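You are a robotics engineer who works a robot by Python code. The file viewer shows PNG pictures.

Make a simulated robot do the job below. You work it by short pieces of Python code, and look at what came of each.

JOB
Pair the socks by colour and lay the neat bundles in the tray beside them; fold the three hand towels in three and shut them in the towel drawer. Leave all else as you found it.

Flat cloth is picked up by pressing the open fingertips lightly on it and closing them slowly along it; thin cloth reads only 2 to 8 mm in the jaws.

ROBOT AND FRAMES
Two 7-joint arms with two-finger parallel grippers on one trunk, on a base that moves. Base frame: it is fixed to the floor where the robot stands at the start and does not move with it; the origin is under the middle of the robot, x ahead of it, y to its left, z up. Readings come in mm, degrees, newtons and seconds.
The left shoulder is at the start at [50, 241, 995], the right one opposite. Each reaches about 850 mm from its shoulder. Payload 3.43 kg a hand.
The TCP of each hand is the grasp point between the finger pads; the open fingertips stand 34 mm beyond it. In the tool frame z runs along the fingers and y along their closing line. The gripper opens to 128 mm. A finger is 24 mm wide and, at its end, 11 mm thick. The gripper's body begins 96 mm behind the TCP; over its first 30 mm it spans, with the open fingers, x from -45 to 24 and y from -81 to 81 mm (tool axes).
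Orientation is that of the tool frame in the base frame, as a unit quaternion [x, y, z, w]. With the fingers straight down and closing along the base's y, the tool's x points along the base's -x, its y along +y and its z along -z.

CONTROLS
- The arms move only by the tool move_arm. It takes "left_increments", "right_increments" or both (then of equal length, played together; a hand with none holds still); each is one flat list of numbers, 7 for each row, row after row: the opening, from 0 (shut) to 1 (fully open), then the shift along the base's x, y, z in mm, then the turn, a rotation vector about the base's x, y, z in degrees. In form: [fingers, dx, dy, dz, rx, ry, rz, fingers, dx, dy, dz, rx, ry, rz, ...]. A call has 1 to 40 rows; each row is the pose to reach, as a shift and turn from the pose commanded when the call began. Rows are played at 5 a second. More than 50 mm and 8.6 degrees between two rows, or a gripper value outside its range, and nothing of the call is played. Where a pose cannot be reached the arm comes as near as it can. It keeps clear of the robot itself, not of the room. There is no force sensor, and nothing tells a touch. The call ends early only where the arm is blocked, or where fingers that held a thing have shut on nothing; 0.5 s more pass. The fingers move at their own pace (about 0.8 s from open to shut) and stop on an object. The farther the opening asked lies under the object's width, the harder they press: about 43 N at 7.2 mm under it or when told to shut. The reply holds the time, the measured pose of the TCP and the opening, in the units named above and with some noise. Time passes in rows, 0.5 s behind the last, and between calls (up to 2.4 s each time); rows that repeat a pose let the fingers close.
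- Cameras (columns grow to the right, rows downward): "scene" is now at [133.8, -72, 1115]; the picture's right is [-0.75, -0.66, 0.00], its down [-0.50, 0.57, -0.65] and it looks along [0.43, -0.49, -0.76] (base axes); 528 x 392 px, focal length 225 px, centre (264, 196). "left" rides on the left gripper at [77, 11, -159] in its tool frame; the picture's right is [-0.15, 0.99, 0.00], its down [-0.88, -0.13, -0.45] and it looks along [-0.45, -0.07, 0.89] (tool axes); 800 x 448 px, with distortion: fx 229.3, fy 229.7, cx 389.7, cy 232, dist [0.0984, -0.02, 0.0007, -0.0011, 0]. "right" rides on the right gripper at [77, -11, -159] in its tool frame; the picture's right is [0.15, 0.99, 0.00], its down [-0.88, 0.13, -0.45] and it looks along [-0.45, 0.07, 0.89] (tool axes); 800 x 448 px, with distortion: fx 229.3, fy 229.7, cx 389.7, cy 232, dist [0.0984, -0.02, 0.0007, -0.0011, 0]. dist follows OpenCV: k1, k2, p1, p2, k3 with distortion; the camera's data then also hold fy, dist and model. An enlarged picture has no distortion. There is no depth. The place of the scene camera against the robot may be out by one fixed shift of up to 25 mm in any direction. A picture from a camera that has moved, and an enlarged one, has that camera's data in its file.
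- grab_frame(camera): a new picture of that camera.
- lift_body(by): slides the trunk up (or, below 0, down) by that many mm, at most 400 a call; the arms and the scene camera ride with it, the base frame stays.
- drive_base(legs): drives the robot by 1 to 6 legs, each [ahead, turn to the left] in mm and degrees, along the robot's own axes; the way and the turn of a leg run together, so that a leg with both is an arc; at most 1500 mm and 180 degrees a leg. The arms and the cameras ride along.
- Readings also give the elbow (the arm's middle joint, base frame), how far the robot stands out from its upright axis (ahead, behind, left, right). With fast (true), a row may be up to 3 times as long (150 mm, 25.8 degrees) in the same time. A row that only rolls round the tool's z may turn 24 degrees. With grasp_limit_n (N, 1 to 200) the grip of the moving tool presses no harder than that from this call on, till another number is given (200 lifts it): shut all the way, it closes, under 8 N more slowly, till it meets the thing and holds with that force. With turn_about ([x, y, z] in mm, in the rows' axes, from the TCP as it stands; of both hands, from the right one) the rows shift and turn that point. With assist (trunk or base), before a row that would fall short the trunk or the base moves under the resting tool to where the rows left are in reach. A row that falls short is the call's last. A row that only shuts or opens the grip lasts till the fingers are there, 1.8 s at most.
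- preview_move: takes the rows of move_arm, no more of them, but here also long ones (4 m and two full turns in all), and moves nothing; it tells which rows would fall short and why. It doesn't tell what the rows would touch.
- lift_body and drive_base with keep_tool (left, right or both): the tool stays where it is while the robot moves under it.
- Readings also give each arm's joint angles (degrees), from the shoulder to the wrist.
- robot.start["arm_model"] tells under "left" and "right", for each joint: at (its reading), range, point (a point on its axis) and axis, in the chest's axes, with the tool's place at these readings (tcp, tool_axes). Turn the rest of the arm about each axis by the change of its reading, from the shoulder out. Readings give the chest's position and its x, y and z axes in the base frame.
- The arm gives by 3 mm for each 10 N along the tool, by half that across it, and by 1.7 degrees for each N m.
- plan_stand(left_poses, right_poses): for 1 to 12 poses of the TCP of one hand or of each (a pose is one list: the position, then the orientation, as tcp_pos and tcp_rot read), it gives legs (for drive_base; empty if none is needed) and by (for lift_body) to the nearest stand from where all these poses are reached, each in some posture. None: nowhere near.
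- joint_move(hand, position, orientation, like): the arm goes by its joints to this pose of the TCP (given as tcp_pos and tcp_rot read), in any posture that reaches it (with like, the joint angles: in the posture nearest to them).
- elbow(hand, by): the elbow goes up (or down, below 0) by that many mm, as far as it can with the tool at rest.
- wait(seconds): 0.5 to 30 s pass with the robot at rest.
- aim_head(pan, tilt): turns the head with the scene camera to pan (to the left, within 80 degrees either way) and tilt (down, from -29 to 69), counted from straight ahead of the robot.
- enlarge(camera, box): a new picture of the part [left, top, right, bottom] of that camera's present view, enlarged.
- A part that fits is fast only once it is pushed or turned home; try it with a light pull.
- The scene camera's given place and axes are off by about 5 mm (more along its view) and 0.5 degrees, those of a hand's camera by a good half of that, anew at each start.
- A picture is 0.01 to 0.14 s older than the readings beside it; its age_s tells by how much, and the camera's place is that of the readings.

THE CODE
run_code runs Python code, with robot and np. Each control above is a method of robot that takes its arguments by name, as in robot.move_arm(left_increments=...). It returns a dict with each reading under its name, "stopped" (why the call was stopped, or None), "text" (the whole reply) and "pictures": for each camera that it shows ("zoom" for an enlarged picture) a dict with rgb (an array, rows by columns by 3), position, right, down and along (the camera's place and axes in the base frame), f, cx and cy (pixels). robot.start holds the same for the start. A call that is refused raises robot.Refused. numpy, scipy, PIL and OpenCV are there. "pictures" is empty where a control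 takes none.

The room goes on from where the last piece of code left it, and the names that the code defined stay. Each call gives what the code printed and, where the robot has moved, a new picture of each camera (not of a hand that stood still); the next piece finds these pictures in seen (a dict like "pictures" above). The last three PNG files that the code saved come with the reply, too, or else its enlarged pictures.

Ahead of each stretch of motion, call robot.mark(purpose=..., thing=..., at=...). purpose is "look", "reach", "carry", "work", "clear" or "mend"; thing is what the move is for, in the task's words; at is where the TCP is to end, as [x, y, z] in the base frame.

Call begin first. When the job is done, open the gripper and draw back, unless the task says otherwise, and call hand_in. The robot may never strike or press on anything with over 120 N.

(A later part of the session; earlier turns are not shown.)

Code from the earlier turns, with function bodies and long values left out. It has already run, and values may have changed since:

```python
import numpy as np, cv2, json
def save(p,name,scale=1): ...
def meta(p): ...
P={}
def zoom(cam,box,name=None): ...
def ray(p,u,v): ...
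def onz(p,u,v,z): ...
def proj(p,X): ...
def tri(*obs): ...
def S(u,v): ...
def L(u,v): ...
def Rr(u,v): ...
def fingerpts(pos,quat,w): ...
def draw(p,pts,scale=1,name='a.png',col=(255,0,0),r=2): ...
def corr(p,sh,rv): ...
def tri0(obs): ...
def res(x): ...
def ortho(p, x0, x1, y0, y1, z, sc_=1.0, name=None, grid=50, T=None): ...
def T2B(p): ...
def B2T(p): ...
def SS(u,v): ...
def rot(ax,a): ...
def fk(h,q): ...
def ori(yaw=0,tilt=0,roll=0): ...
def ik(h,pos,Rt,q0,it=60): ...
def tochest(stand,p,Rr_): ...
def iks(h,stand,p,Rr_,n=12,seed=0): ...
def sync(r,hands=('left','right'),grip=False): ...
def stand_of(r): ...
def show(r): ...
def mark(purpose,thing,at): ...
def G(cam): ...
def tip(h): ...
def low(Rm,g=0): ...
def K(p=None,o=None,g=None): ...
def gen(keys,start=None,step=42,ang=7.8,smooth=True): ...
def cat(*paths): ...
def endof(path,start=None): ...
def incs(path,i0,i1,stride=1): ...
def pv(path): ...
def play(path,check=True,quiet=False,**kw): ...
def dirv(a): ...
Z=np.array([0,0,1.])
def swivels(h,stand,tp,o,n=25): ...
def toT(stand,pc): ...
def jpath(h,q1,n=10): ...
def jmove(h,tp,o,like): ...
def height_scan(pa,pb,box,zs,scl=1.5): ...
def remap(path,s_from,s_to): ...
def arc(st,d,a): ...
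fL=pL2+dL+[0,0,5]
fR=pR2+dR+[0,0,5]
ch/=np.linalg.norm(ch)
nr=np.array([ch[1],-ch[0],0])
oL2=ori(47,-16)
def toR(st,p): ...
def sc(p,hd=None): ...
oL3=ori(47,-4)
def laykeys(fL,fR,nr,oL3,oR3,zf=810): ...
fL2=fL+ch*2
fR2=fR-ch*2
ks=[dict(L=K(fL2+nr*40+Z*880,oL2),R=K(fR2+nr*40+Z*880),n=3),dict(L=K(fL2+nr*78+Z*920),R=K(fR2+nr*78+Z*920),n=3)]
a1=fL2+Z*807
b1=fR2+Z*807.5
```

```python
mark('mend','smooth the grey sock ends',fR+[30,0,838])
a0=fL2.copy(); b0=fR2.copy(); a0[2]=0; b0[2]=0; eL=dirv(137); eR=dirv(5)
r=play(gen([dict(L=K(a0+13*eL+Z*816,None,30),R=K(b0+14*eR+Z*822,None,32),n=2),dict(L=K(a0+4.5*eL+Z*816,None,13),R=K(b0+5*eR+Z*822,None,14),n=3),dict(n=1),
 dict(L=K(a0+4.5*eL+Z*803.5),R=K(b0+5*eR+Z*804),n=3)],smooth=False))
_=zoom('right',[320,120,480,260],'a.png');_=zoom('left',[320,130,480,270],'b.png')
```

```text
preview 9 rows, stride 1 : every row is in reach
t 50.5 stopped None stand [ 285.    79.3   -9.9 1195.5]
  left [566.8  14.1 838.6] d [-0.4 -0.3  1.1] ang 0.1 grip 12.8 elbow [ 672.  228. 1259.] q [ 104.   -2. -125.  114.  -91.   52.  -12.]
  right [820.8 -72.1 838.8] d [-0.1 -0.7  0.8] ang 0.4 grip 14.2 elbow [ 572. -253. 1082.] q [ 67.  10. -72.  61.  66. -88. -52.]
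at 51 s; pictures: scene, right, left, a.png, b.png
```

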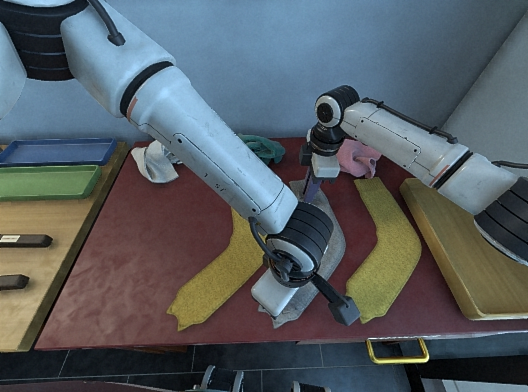

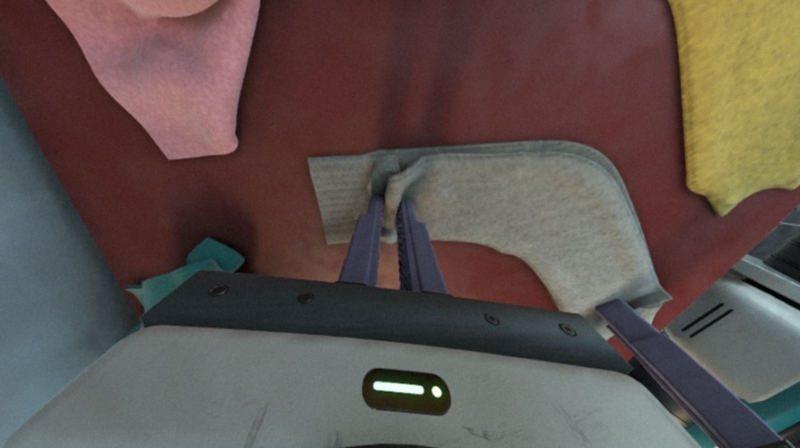

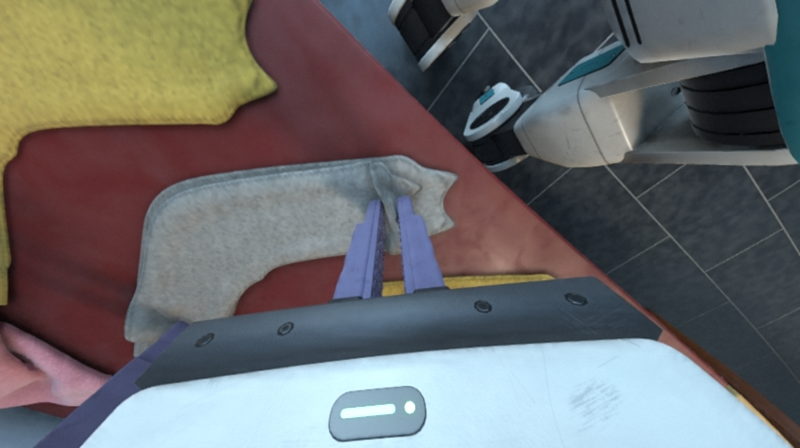

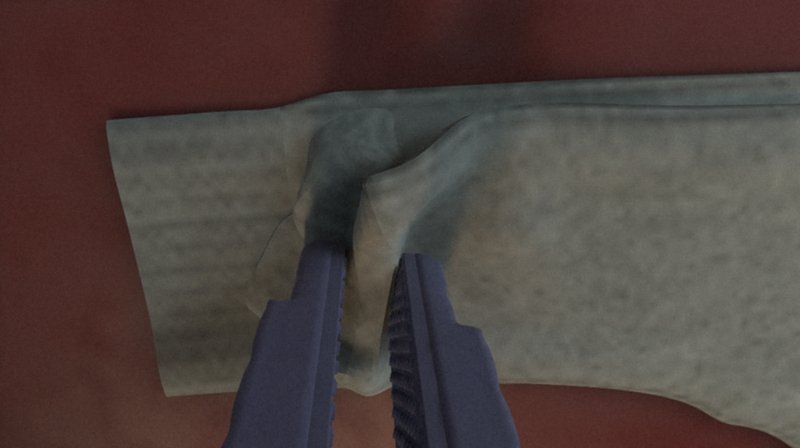

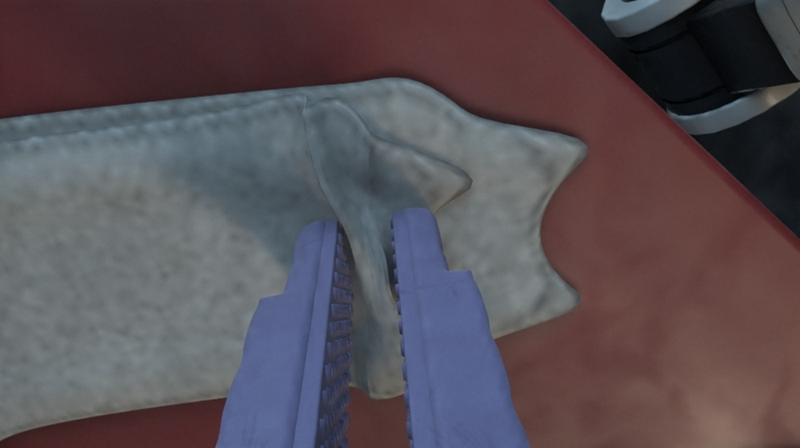

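```python
r=play(gen([dict(L=K(a0+(4.5+16)*eL+Z*803.5,None,45),R=K(b0+(5+23)*eR+Z*804,None,60),n=8)],smooth=False))
_=zoom('right',[300,120,480,260],'a.png');_=zoom('left',[320,130,480,270],'b.png')
```

```text
preview 8 rows, stride 1 : every row is in reach
t 52.6 stopped None stand [ 285.1   79.3   -9.9 1195.3]
  left [556.   24.3 838.2] d [ 0.4 -0.9  0.7] ang 0.2 grip 45.0 elbow [ 672.  230. 1261.] q [ 104.   -1. -126.  117.  -93.   52.   -8.]
  right [843.3 -69.9 838.2] d [-0.5 -0.5  0.2] ang 0.3 grip 60.0 elbow [ 582. -227. 1091.] q [ 69.   5. -72.  50.  67. -87. -58.]
at 53 s; pictures: scene, right, left, a.png, b.png
```

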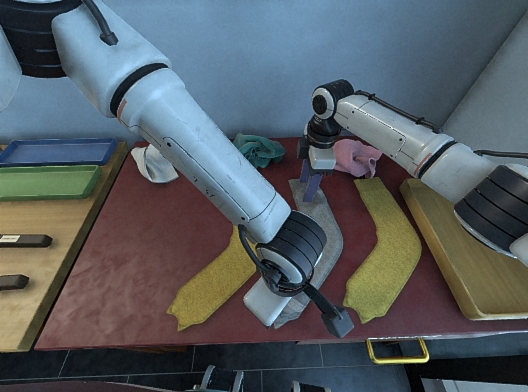

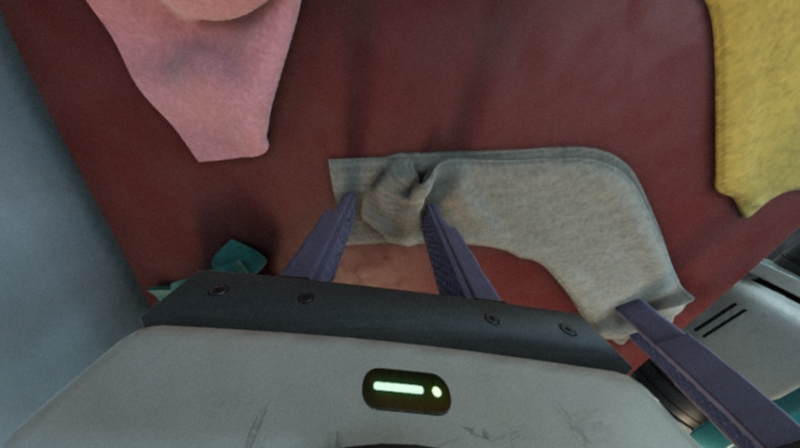

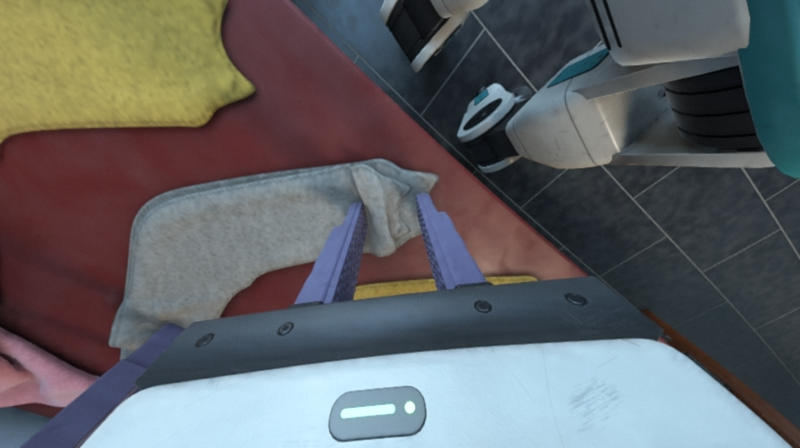

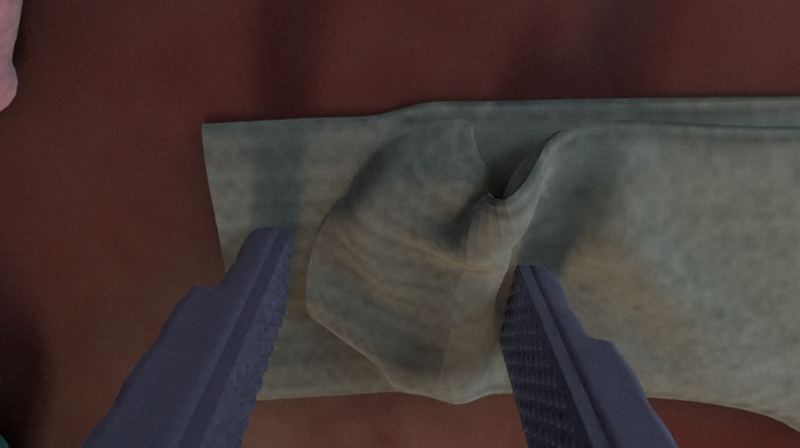

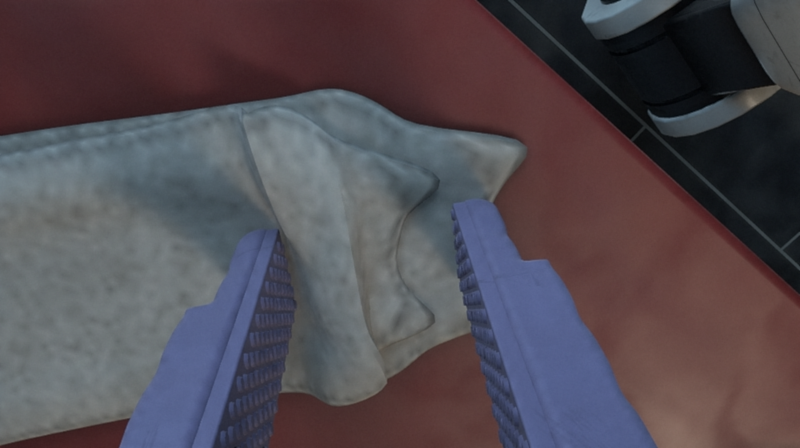

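```python
mark('work','smooth the grey sock ends',fR+[70,0,842])
# centre = inner face + opening/2
r=play(gen([dict(L=K(a0+20.5*eL+Z*807),R=K(b0+28*eR+Z*808),n=2),
 dict(L=K(a0+(27+18)*eL+Z*807,None,36),R=K(b0+(58+15)*eR+Z*808,None,30),n=8)],smooth=False))
_=zoom('right',[300,120,520,260],'a.png');_=zoom('left',[300,130,480,270],'b.png')
```

```text
preview 10 rows, stride 1 : every row is in reach
t 55.3 stopped None stand [ 285.1   79.3   -9.9 1195.5]
  left [537.6  41.5 841.1] d [ 0.  -0.4  0.1] ang 0.2 grip 37.0 elbow [ 671.  232. 1269.] q [ 106.   -1. -126.  122.  -96.   51.   -3.]
  right [887.7 -66.1 842.1] d [-0.9 -0.6  0.1] ang 0.2 grip 30.4 elbow [ 596. -125. 1135.] q [ 77. -14. -70.   8.  68. -80. -78.]
at 55 s; pictures: scene, right, left, a.png, b.png
```

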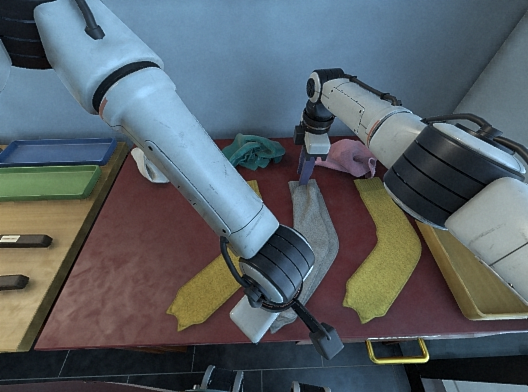

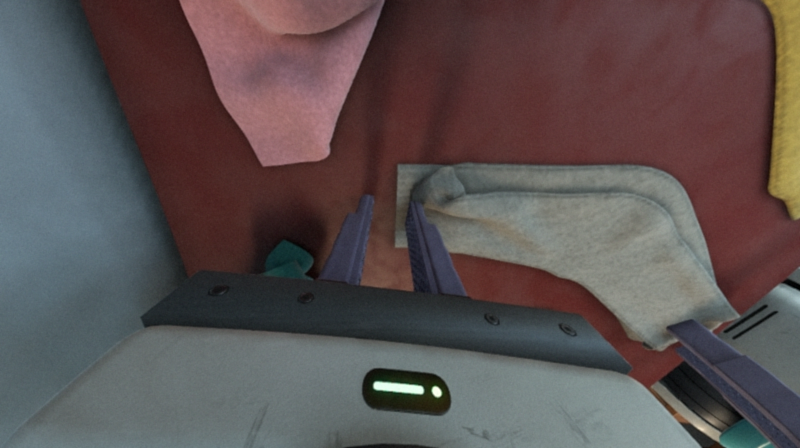

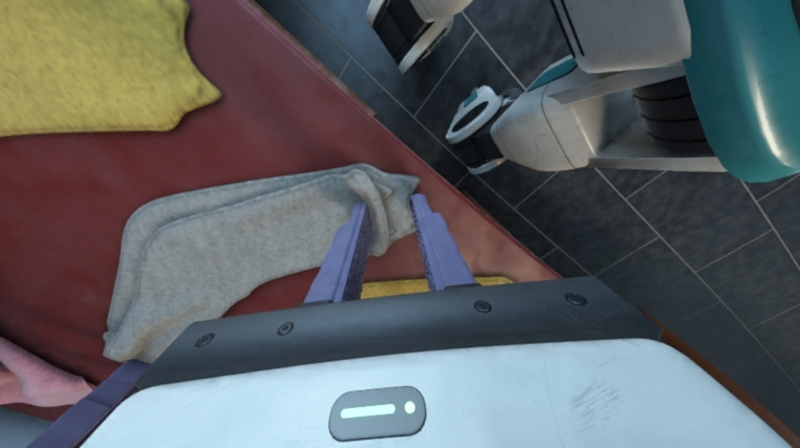

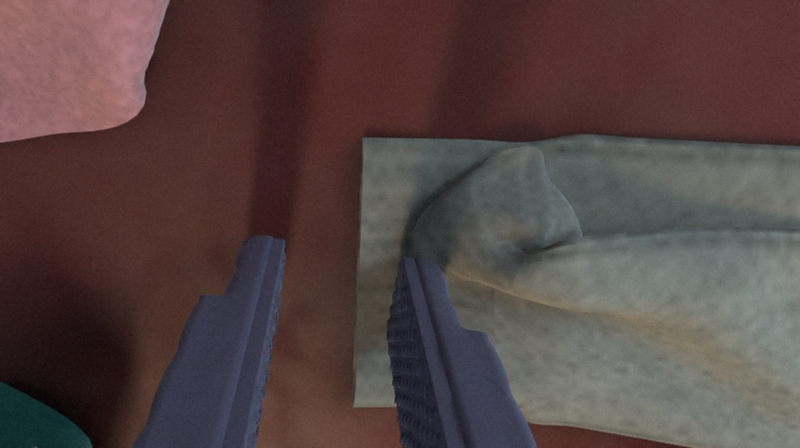

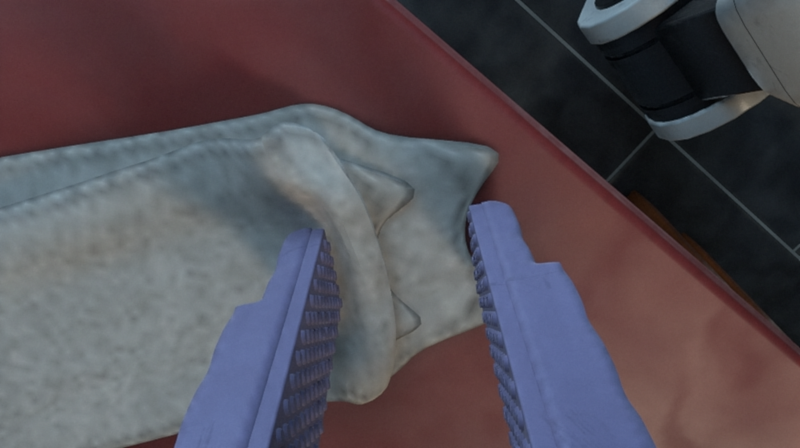

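```python
P['s9']=sc(zoom('scene',[230,150,390,340]));P['r7']=zoom('right',[370,120,770,370]);P['l7']=zoom('left',[90,130,450,370])
_=ortho(P['s9'],470,940,-220,140,806,2,'a.png',T=T2B);_=ortho(P['r7'],470,940,-220,140,806,2,'b.png',T=T2B);_=ortho(P['l7'],470,940,-220,140,806,2,'c.png',T=T2B)
```

```text
at 55 s; pictures: a.png, b.png, c.png
```

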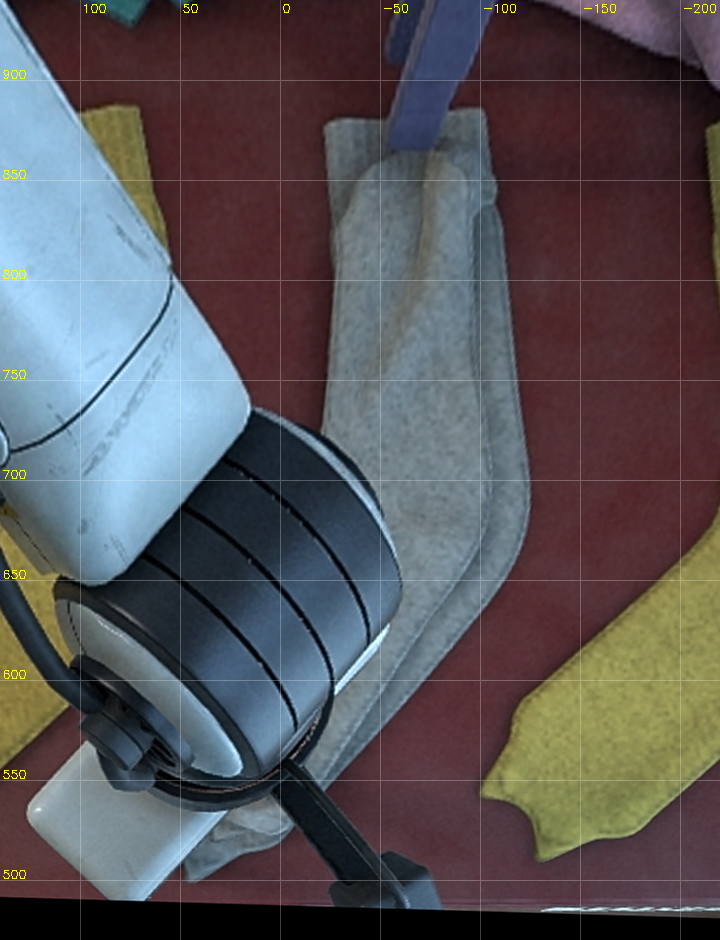

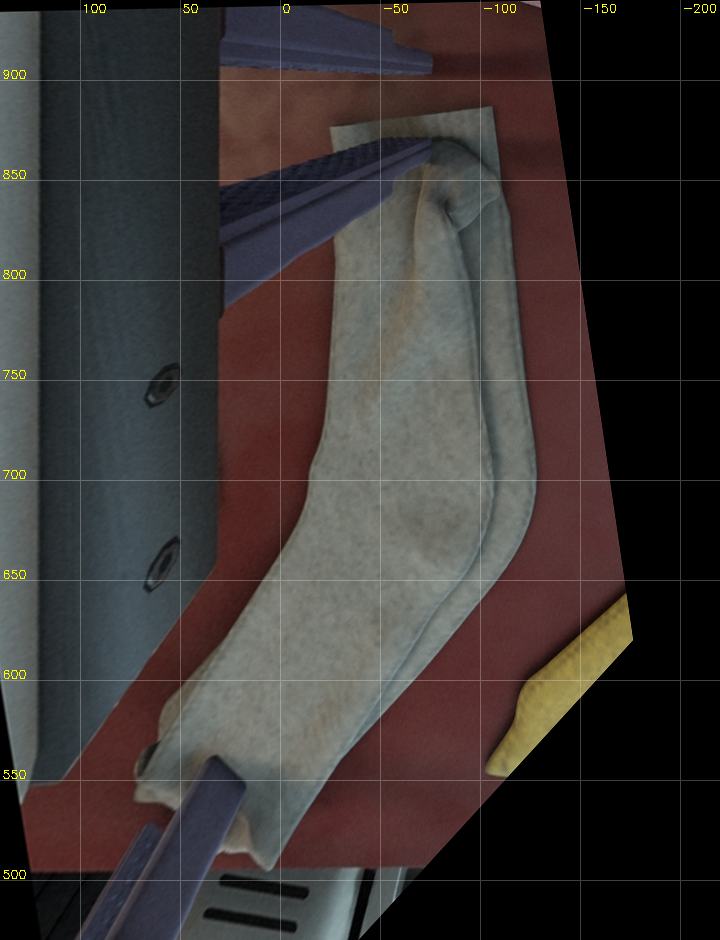

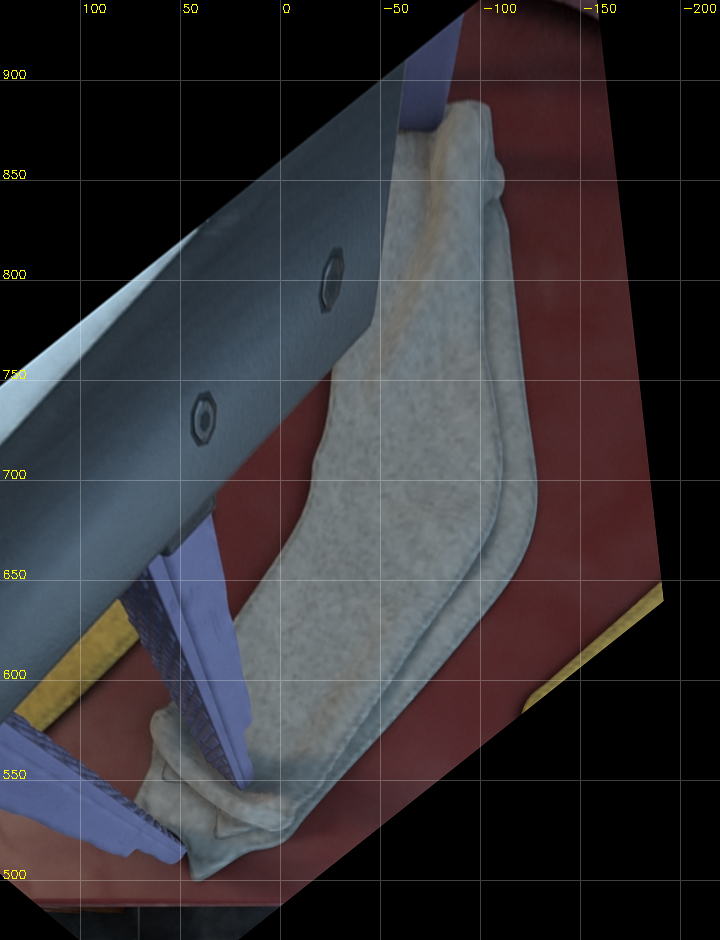

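```python
mark('mend','grey sock cuff',[850,-70,890])
pr=tip('right')
r=play(gen([dict(R=K(pr+[-10,0,8]),n=2),dict(R=K(pr+[-35,-5,55],ori(80,3),46),n=4)]))
P['r8']=zoom('right',[290,100,520,260],'a.png'); P['s10']=sc(zoom('scene',[275,160,345,230],'b.png'))
_=ortho(G('right'),470,940,-220,140,806,2,'c.png',T=T2B)
```

```text
preview 6 rows, stride 1 : every row is in reach
t 57.1 stopped None stand [ 285.    79.3   -9.9 1195.4]
  left [537.8  41.4 841.3] d [ 0.2 -0.6  0.3] ang 0.2 grip 37.0 elbow [ 671.  232. 1269.] q [ 106.   -1. -126.  122.  -96.   51.   -3.]
  right [853.5 -71.2 896.8] d [ 0.2 -0.7 -0.2] ang 0.3 grip 46.4 elbow [ 589. -230. 1115.] q [ 74.   5. -69.  52.  67. -93. -47.]
at 57 s; pictures: scene, right, a.png, b.png, c.png
```

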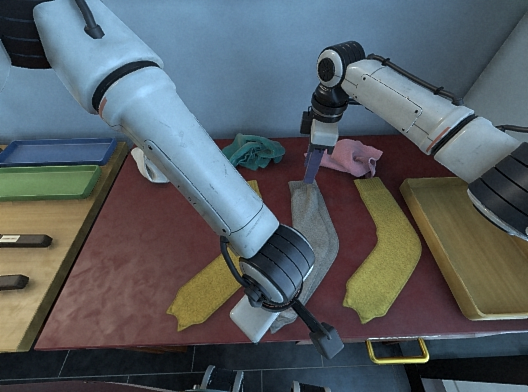

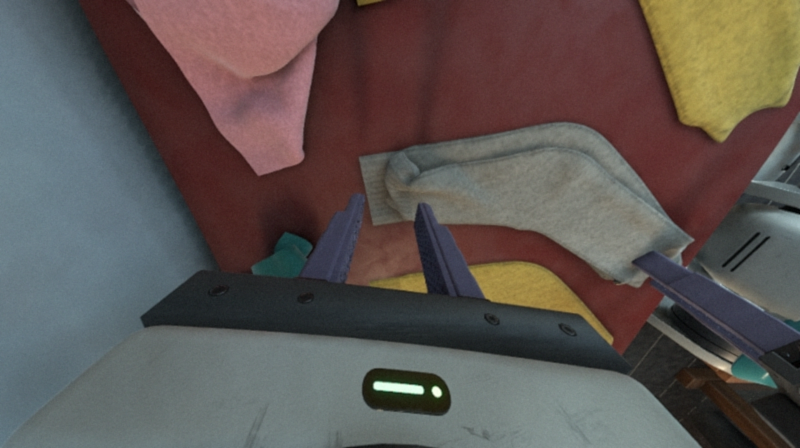

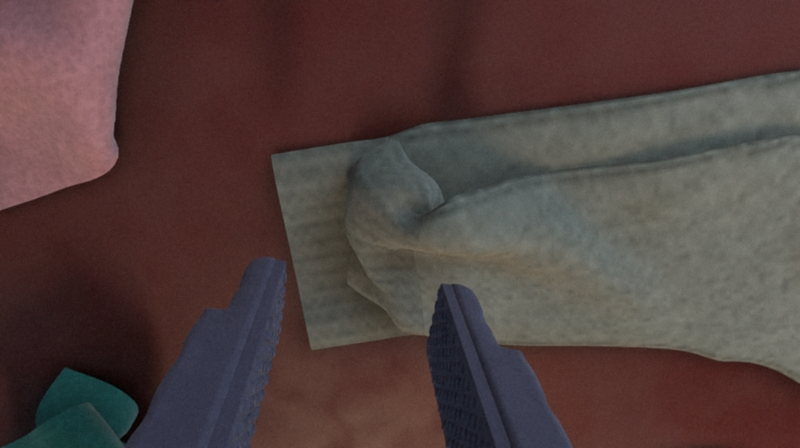

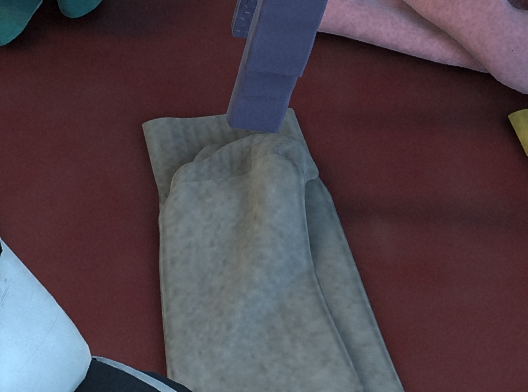

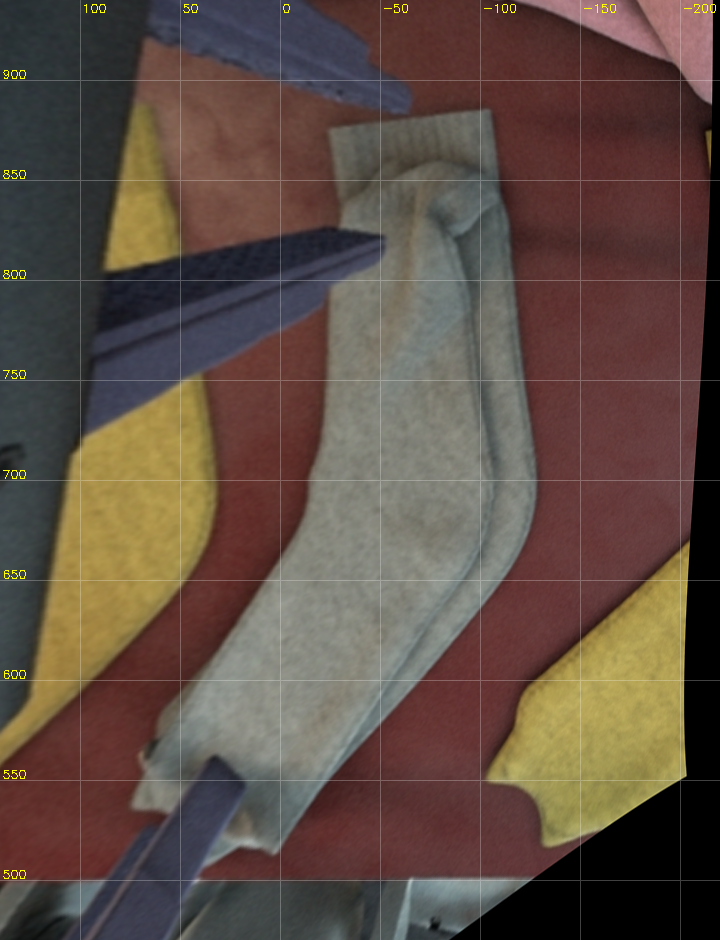

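```python
mark('mend','top grey sock',[822,-68,840])
pl=tip('left'); oRx=ori(2,5)
pR=np.array([822,-67,806.5])
r=play(gen([dict(R=K(pR+[5,0,35],oRx,40),n=5),dict(R=K(pR),n=3)]),quiet=True)
pL=pl-14*eL
r=play(gen([dict(L=K(pL,None,10),R=K(g=10),n=6),dict(L=K(g=0),R=K(g=0),n=2),dict(n=1)],smooth=False))
_=zoom('right',[290,120,490,260],'a.png');_=zoom('left',[300,130,480,270],'b.png')
```

```text
preview 14 rows, stride 1 : every row is in reach
preview 9 rows, stride 1 : every row is in reach
t 67.3 stopped None stand [ 285.    79.3   -9.9 1194.4]
  left [547.5  32.5 841.6] d [-0.3  0.1  0.6] ang 0.2 grip 2.8 elbow [ 671.  233. 1266.] q [ 106.   -1. -126.  119.  -93.   51.   -7.]
  right [818.5 -68.  840.7] d [-0.5 -0.9  0.3] ang 0.4 grip 5.6 elbow [ 561. -252. 1057.] q [ 62.  10. -66.  69.  54. -92.  39.]
at 67 s; pictures: scene, right, left, a.png, b.png
```

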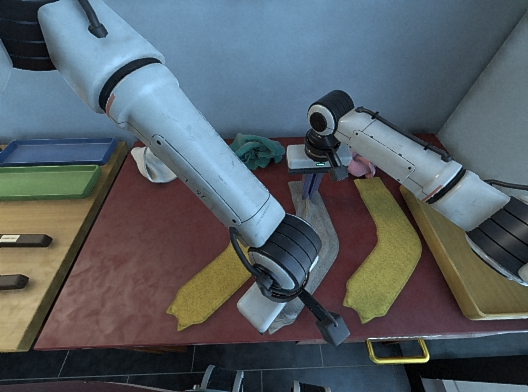

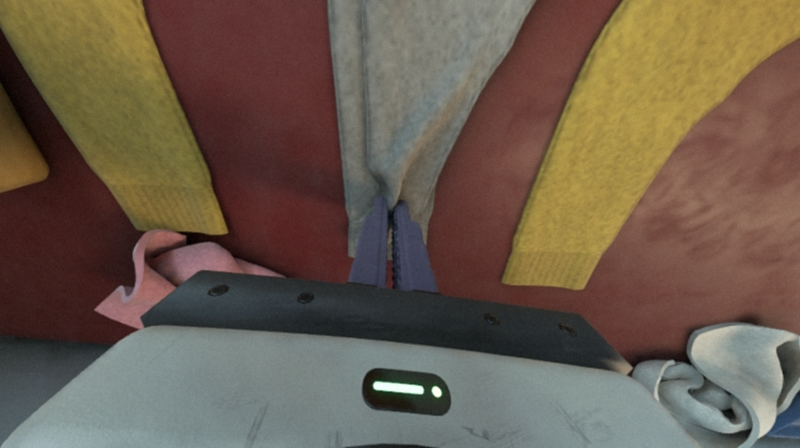

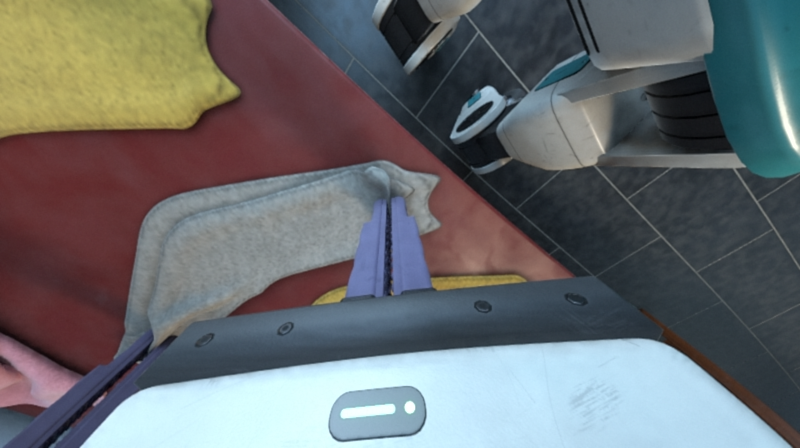

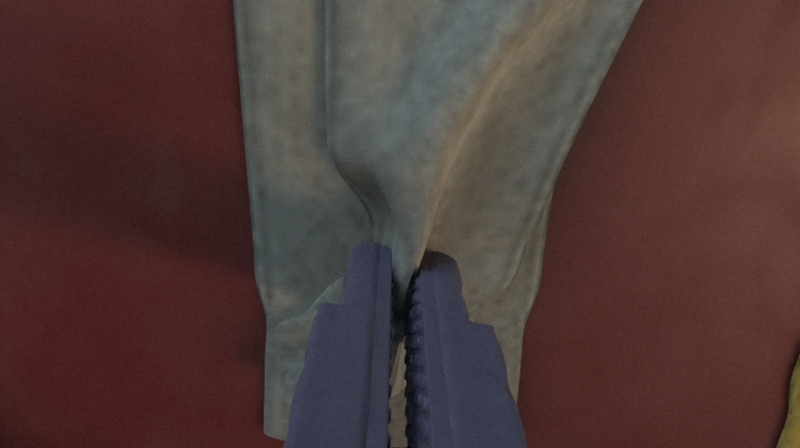

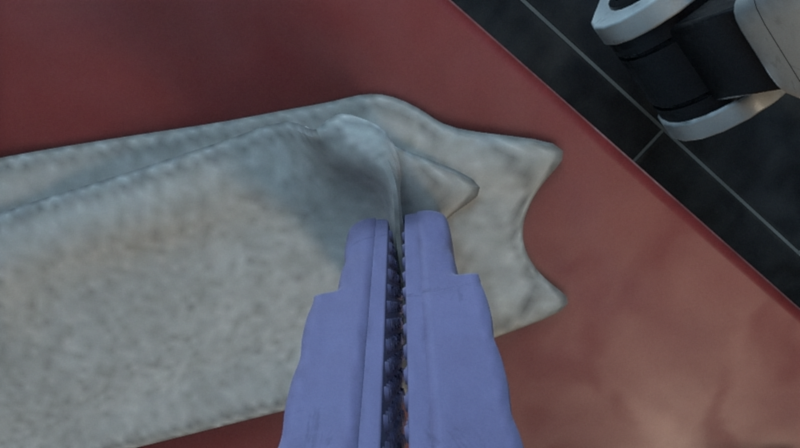

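```python
mark('mend','top grey sock',[800,-135,950])
fL=a0+14*eL; fR=np.array([822,-67,0.]); ch=(fR-fL)/np.linalg.norm(fR-fL); nr=np.array([ch[1],-ch[0],0]); print(fL,fR,np.linalg.norm(fR-fL))
r=play(gen([dict(L=K(fL+nr*20+Z*860,ori(47,-8)),R=K(fR+nr*20+Z*860),n=4),dict(L=K(fL+nr*70+ch*8+Z*920,oL2),R=K(fR+nr*70+ch*8+Z*920),n=4)]))
_=zoom('right',[250,50,530,290],'a.png');_=zoom('left',[60,150,450,400],'b.png');_=zoom('scene',[290,130,400,240],'c.png')
```

```text
[560.3  20.8   0. ] [822. -67.   0.] 276.06758502916773
preview 8 rows, stride 1 : every row is in reach
t 69.3 stopped None stand [ 285.    79.3   -9.9 1194.7]
  left [551.8 -41.6 953.4] d [-0.2 -0.4  0.7] ang 0.1 grip 2.6 elbow [ 673.  277. 1285.] q [ 108.    8. -108.  113.  -71.   54.  -27.]
  right [ 804.1 -136.4  954.6] d [-0.3 -0.4  0.7] ang 0.2 grip 5.6 elbow [ 554. -310. 1098.] q [  69.   21.  -58.   81.   62. -105.   38.]
at 70 s; pictures: scene, right, left, a.png, b.png, c.png
```

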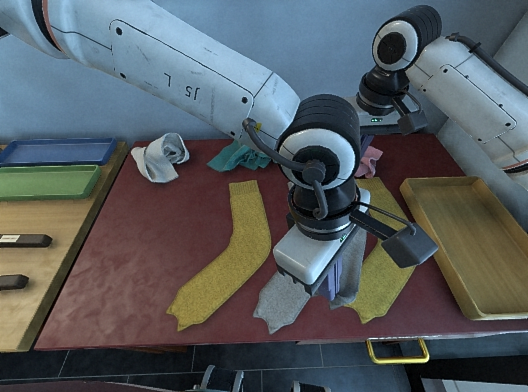

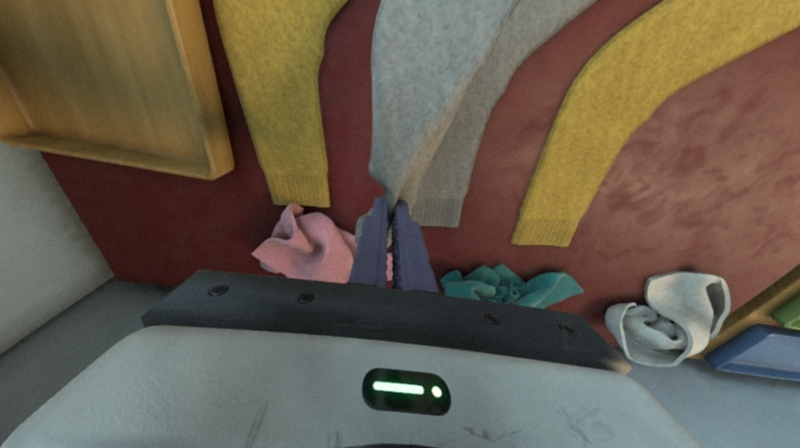

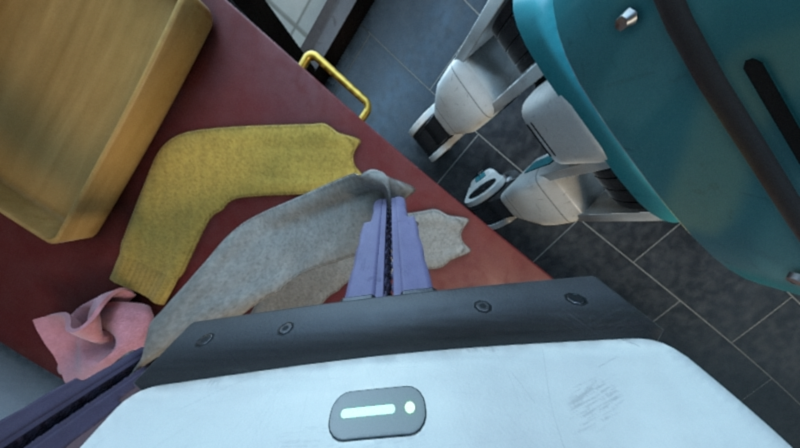

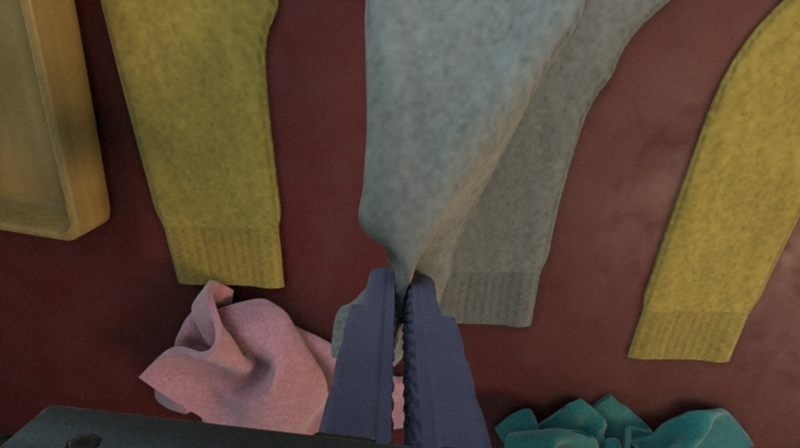

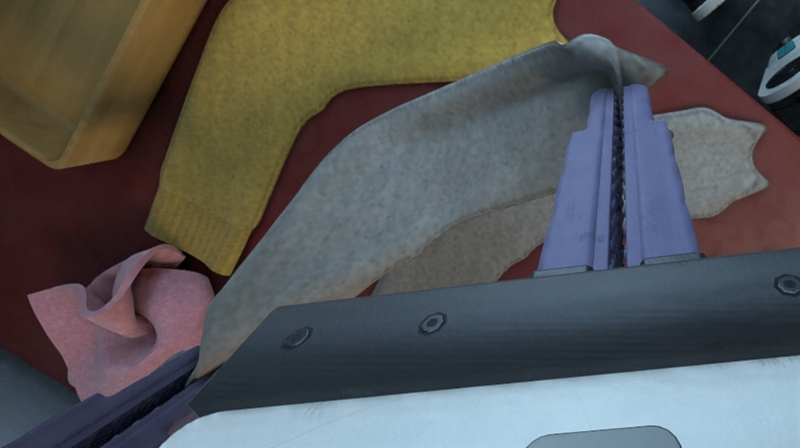

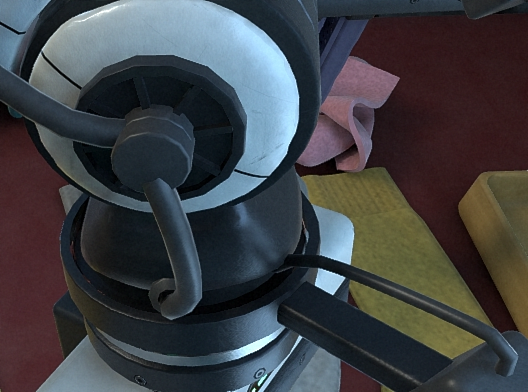

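```python
P['l8']=seen['left'];P['r9']=seen['right']
def along(pa,uv,pbs,zs):
    o,d=ray(pa,*uv)
    for z in zs:
        X=o+d*(z-o[2])/d[2]; print(uv,B2T(X),*[proj(pb,X) for pb in pbs])
along(P['l8'],(234,230),[P['r9']],[820,835,850,865,880,895])
print(tip('left'),tip('right'))
```

```text
(234, 230) [ 710.4 -192.5  820. ] [352.2  68.9]
(234, 230) [ 701.3 -185.9  835. ] [357.8  57.2]
(234, 230) [ 692.1 -179.2  850. ] [364.4  43.3]
(234, 230) [ 683.  -172.5  865. ] [372.3  26.6]
(234, 230) [ 673.8 -165.9  880. ] [382.    6.3]
(234, 230) [ 664.7 -159.2  895. ] [393.9 -19. ]
[545.6 -48.1 920. ] [ 807.3 -135.9  920. ]
at 70 s; pictures: none, as the robot has not moved
```

```python
mark('mend','top grey sock',fR+[0,0,842])
r=play(gen([dict(L=K(fL+nr*42+ch*4+Z*885),R=K(fR+nr*42+ch*4+Z*888,ori(2,30)),n=4),dict(L=K(fL+nr*33+ch*3+Z*858,ori(47,-10)),R=K(fR+nr*33+ch*3+Z*862),n=2),
 dict(L=K(fL+nr*12+Z*833),R=K(fR+nr*12+Z*838),n=2),dict(L=K(fL+Z*809,ori(47,0)),R=K(fR+Z*813,ori(2,22)),n=3)]))
_=zoom('right',[290,30,530,290],'a.png');_=zoom('left',[90,130,470,400],'b.png');_=zoom('scene',[275,160,345,230],'c.png')
```

```text
preview 11 rows, stride 1 : every row is in reach
t 72.5 stopped None stand [ 285.    79.3   -9.9 1194.3]
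  left [560.3  20.6 843.7] d [ 0.1 -0.3  0.7] ang 0.3 grip 2.6 elbow [ 670.  229. 1265.] q [ 105.   -2. -125.  116.  -91.   52.  -10.]
  right [808.8 -67.5 845. ] d [-0.4 -0.1  0.5] ang 0.4 grip 5.6 elbow [ 524. -297. 1029.] q [ 55.  19. -67.  91.  40. -84.  50.]
at 73 s; pictures: scene, right, left, a.png, b.png, c.png
```

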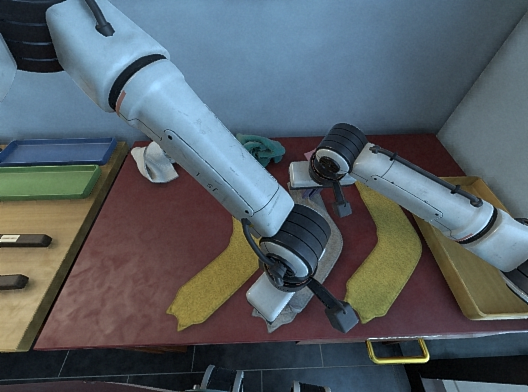

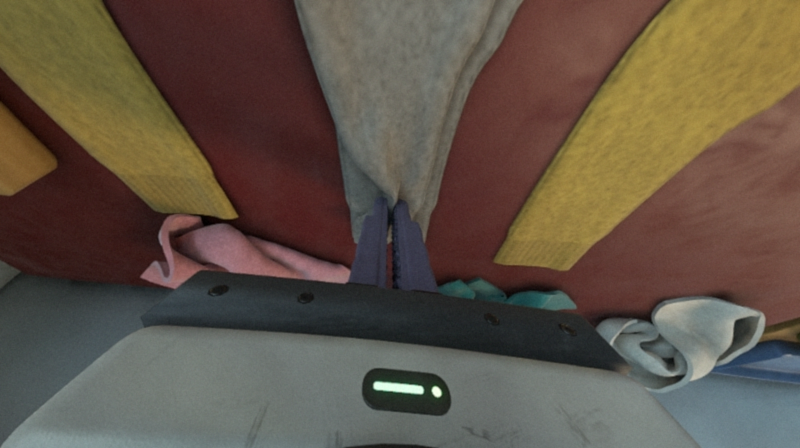

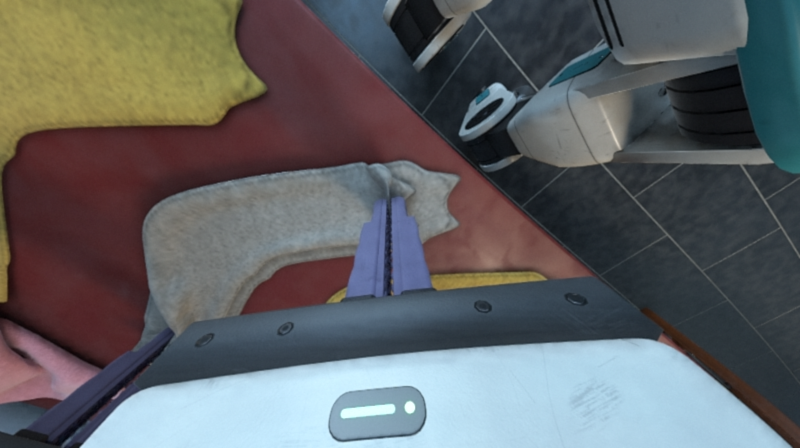

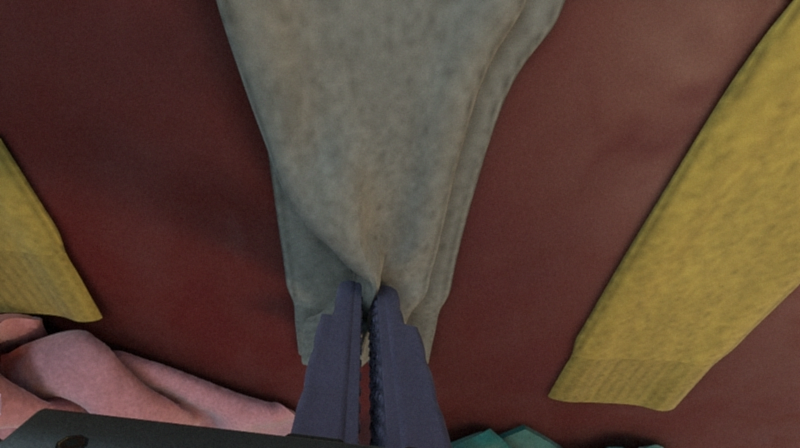

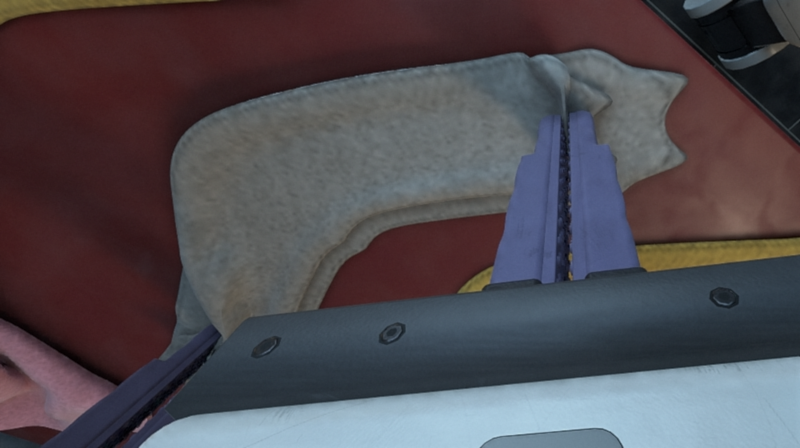

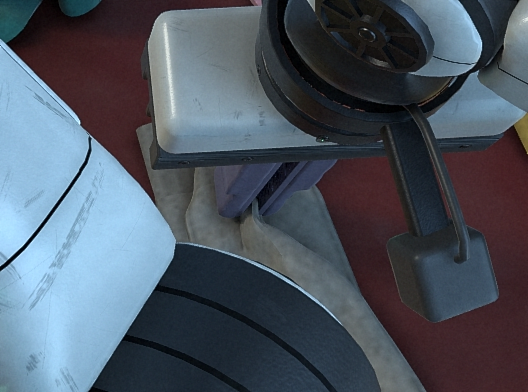

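```python
mark('clear','grey sock',[800,-150,930])
fL3=fL+7*eL; fR3=fR+[4,1,0]
r=play(gen([dict(L=K(fL3+Z*808),R=K(fR3+Z*807,ori(2,6)),n=3),dict(R=K(fR3+Z*806.5,None,42),n=5),dict(R=K(fR3+[-5,-5,850]),n=3),dict(R=K([790,-150,900],ori(50,5),44),n=5)]))
_=zoom('scene',[275,160,345,230],'a.png');_=zoom('left',[90,130,470,400],'b.png');_=ortho(G('right'),470,940,-220,140,806,2,'c.png',T=T2B)
```

```text
preview 18 rows, stride 1 : every row is in reach
t 76.9 stopped None stand [ 285.    79.3   -9.9 1194.5]
  left [555.3  25.  842.3] d [ 0.2 -0.6  0.3] ang 0.2 grip 2.6 elbow [ 671.  231. 1265.] q [ 105.   -1. -125.  117.  -92.   52.   -8.]
  right [ 787.6 -152.7  933.8] d [-0.5 -0.4 -0.1] ang 0.4 grip 42.4 elbow [ 535. -340. 1097.] q [  68.   27.  -61.   84.   69. -100.  -11.]
at 77 s; pictures: scene, right, left, a.png, b.png, c.png
```

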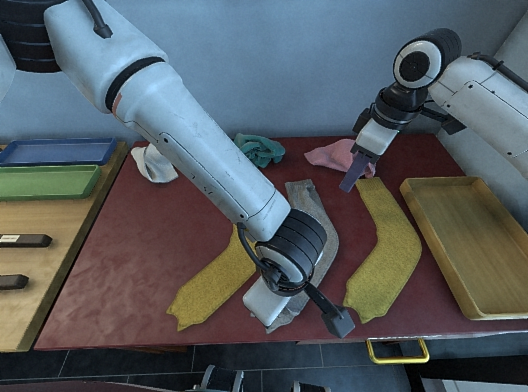

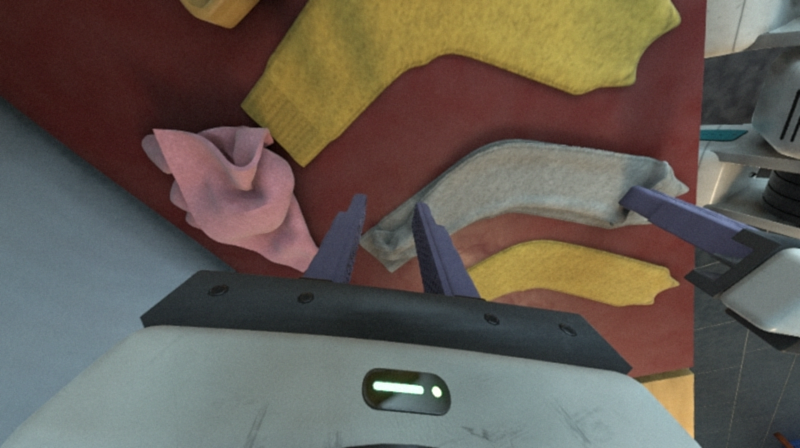

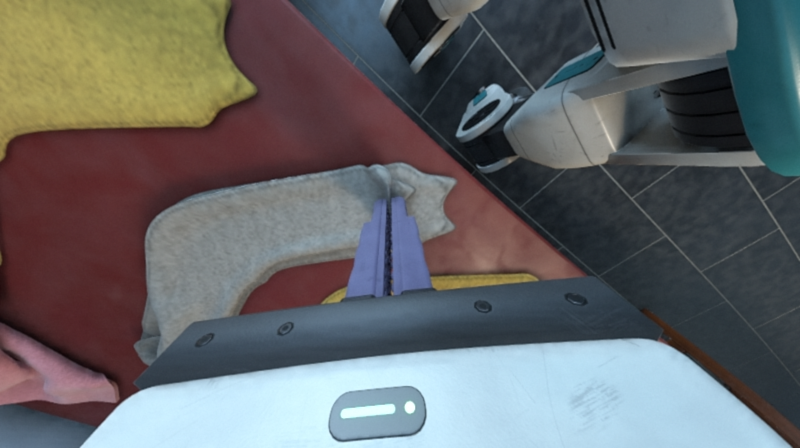

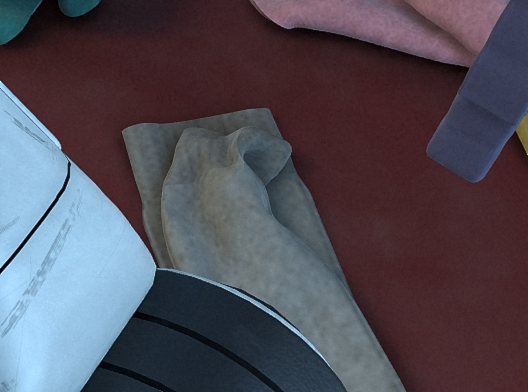

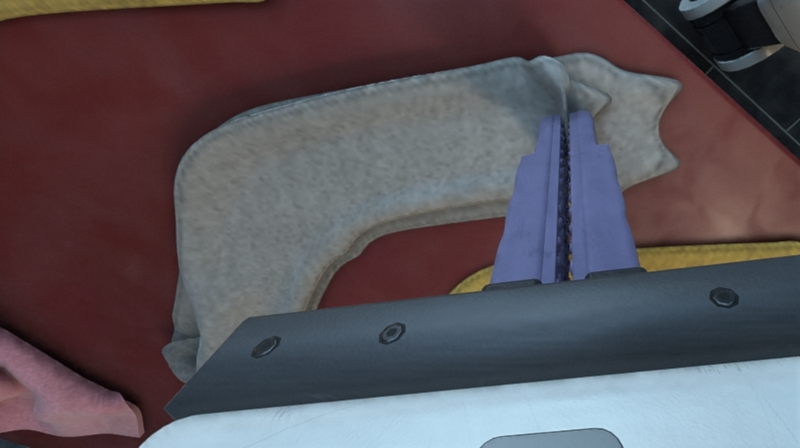

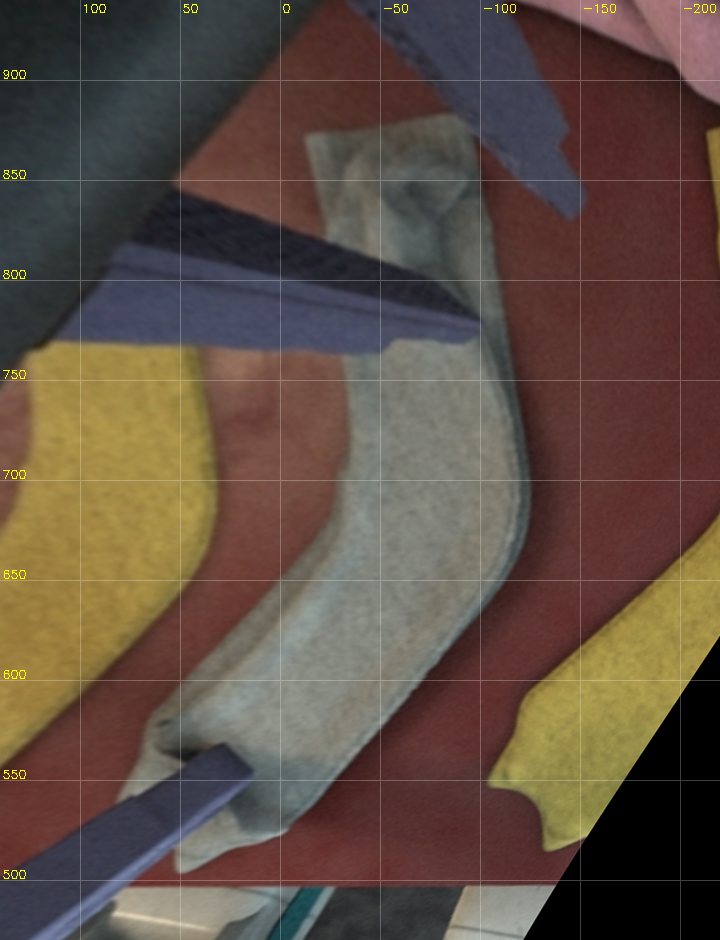

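```python
c0=fL3.copy(); c0[2]=0
mark('work','fold the grey pair',c0+[0,0,838])
oF=ori(47,0,-3)
r=play(gen([dict(L=K(c0+7*eL+Z*808,None,18),n=3),dict(L=K(c0+12*eL+Z*811,oF,40),n=3),dict(n=1),dict(L=K(c0+12*eL+Z*802),n=3)],smooth=False))
_=zoom('left',[300,130,480,270],'a.png')
r=play(gen([dict(L=K(c0-2*eL+Z*802.3,None,12),n=7),dict(L=K(c0-5*eL+Z*802.5,None,0),n=2),dict(n=1)],smooth=False))
_=zoom('left',[300,130,480,270],'b.png')
```

```text
preview 10 rows, stride 1 : every row is in reach
t 79.2 stopped None stand [ 285.    79.3   -9.9 1194.7]
  left [545.2  34.9 837.7] d [ 0.1 -0.1  1.7] ang 0.3 grip 39.6 elbow [ 671.  233. 1265.] q [ 105.   -1. -127.  122. -100.   50.   -0.]
  right [ 787.7 -152.4  933.7] d [-0.4 -0.1 -0.2] ang 0.3 grip 42.4 elbow [ 536. -338. 1097.] q [  68.   27.  -61.   84.   69. -100.  -11.]
preview 10 rows, stride 1 : every row is in reach
t 81.2 stopped None stand [ 285.    79.3   -9.9 1194.4]
  left [556.8  23.4 838.2] d [-0.8  0.   1.7] ang 0.1 grip 6.2 elbow [ 669.  227. 1267.] q [ 106.   -2. -127.  119.  -97.   50.   -4.]
  right [ 787.6 -152.4  933.8] d [-0.5 -0.1 -0.1] ang 0.3 grip 42.4 elbow [ 536. -339. 1097.] q [  68.   27.  -61.   84.   69. -100.  -11.]
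at 81 s; pictures: scene, left, a.png, b.png
```

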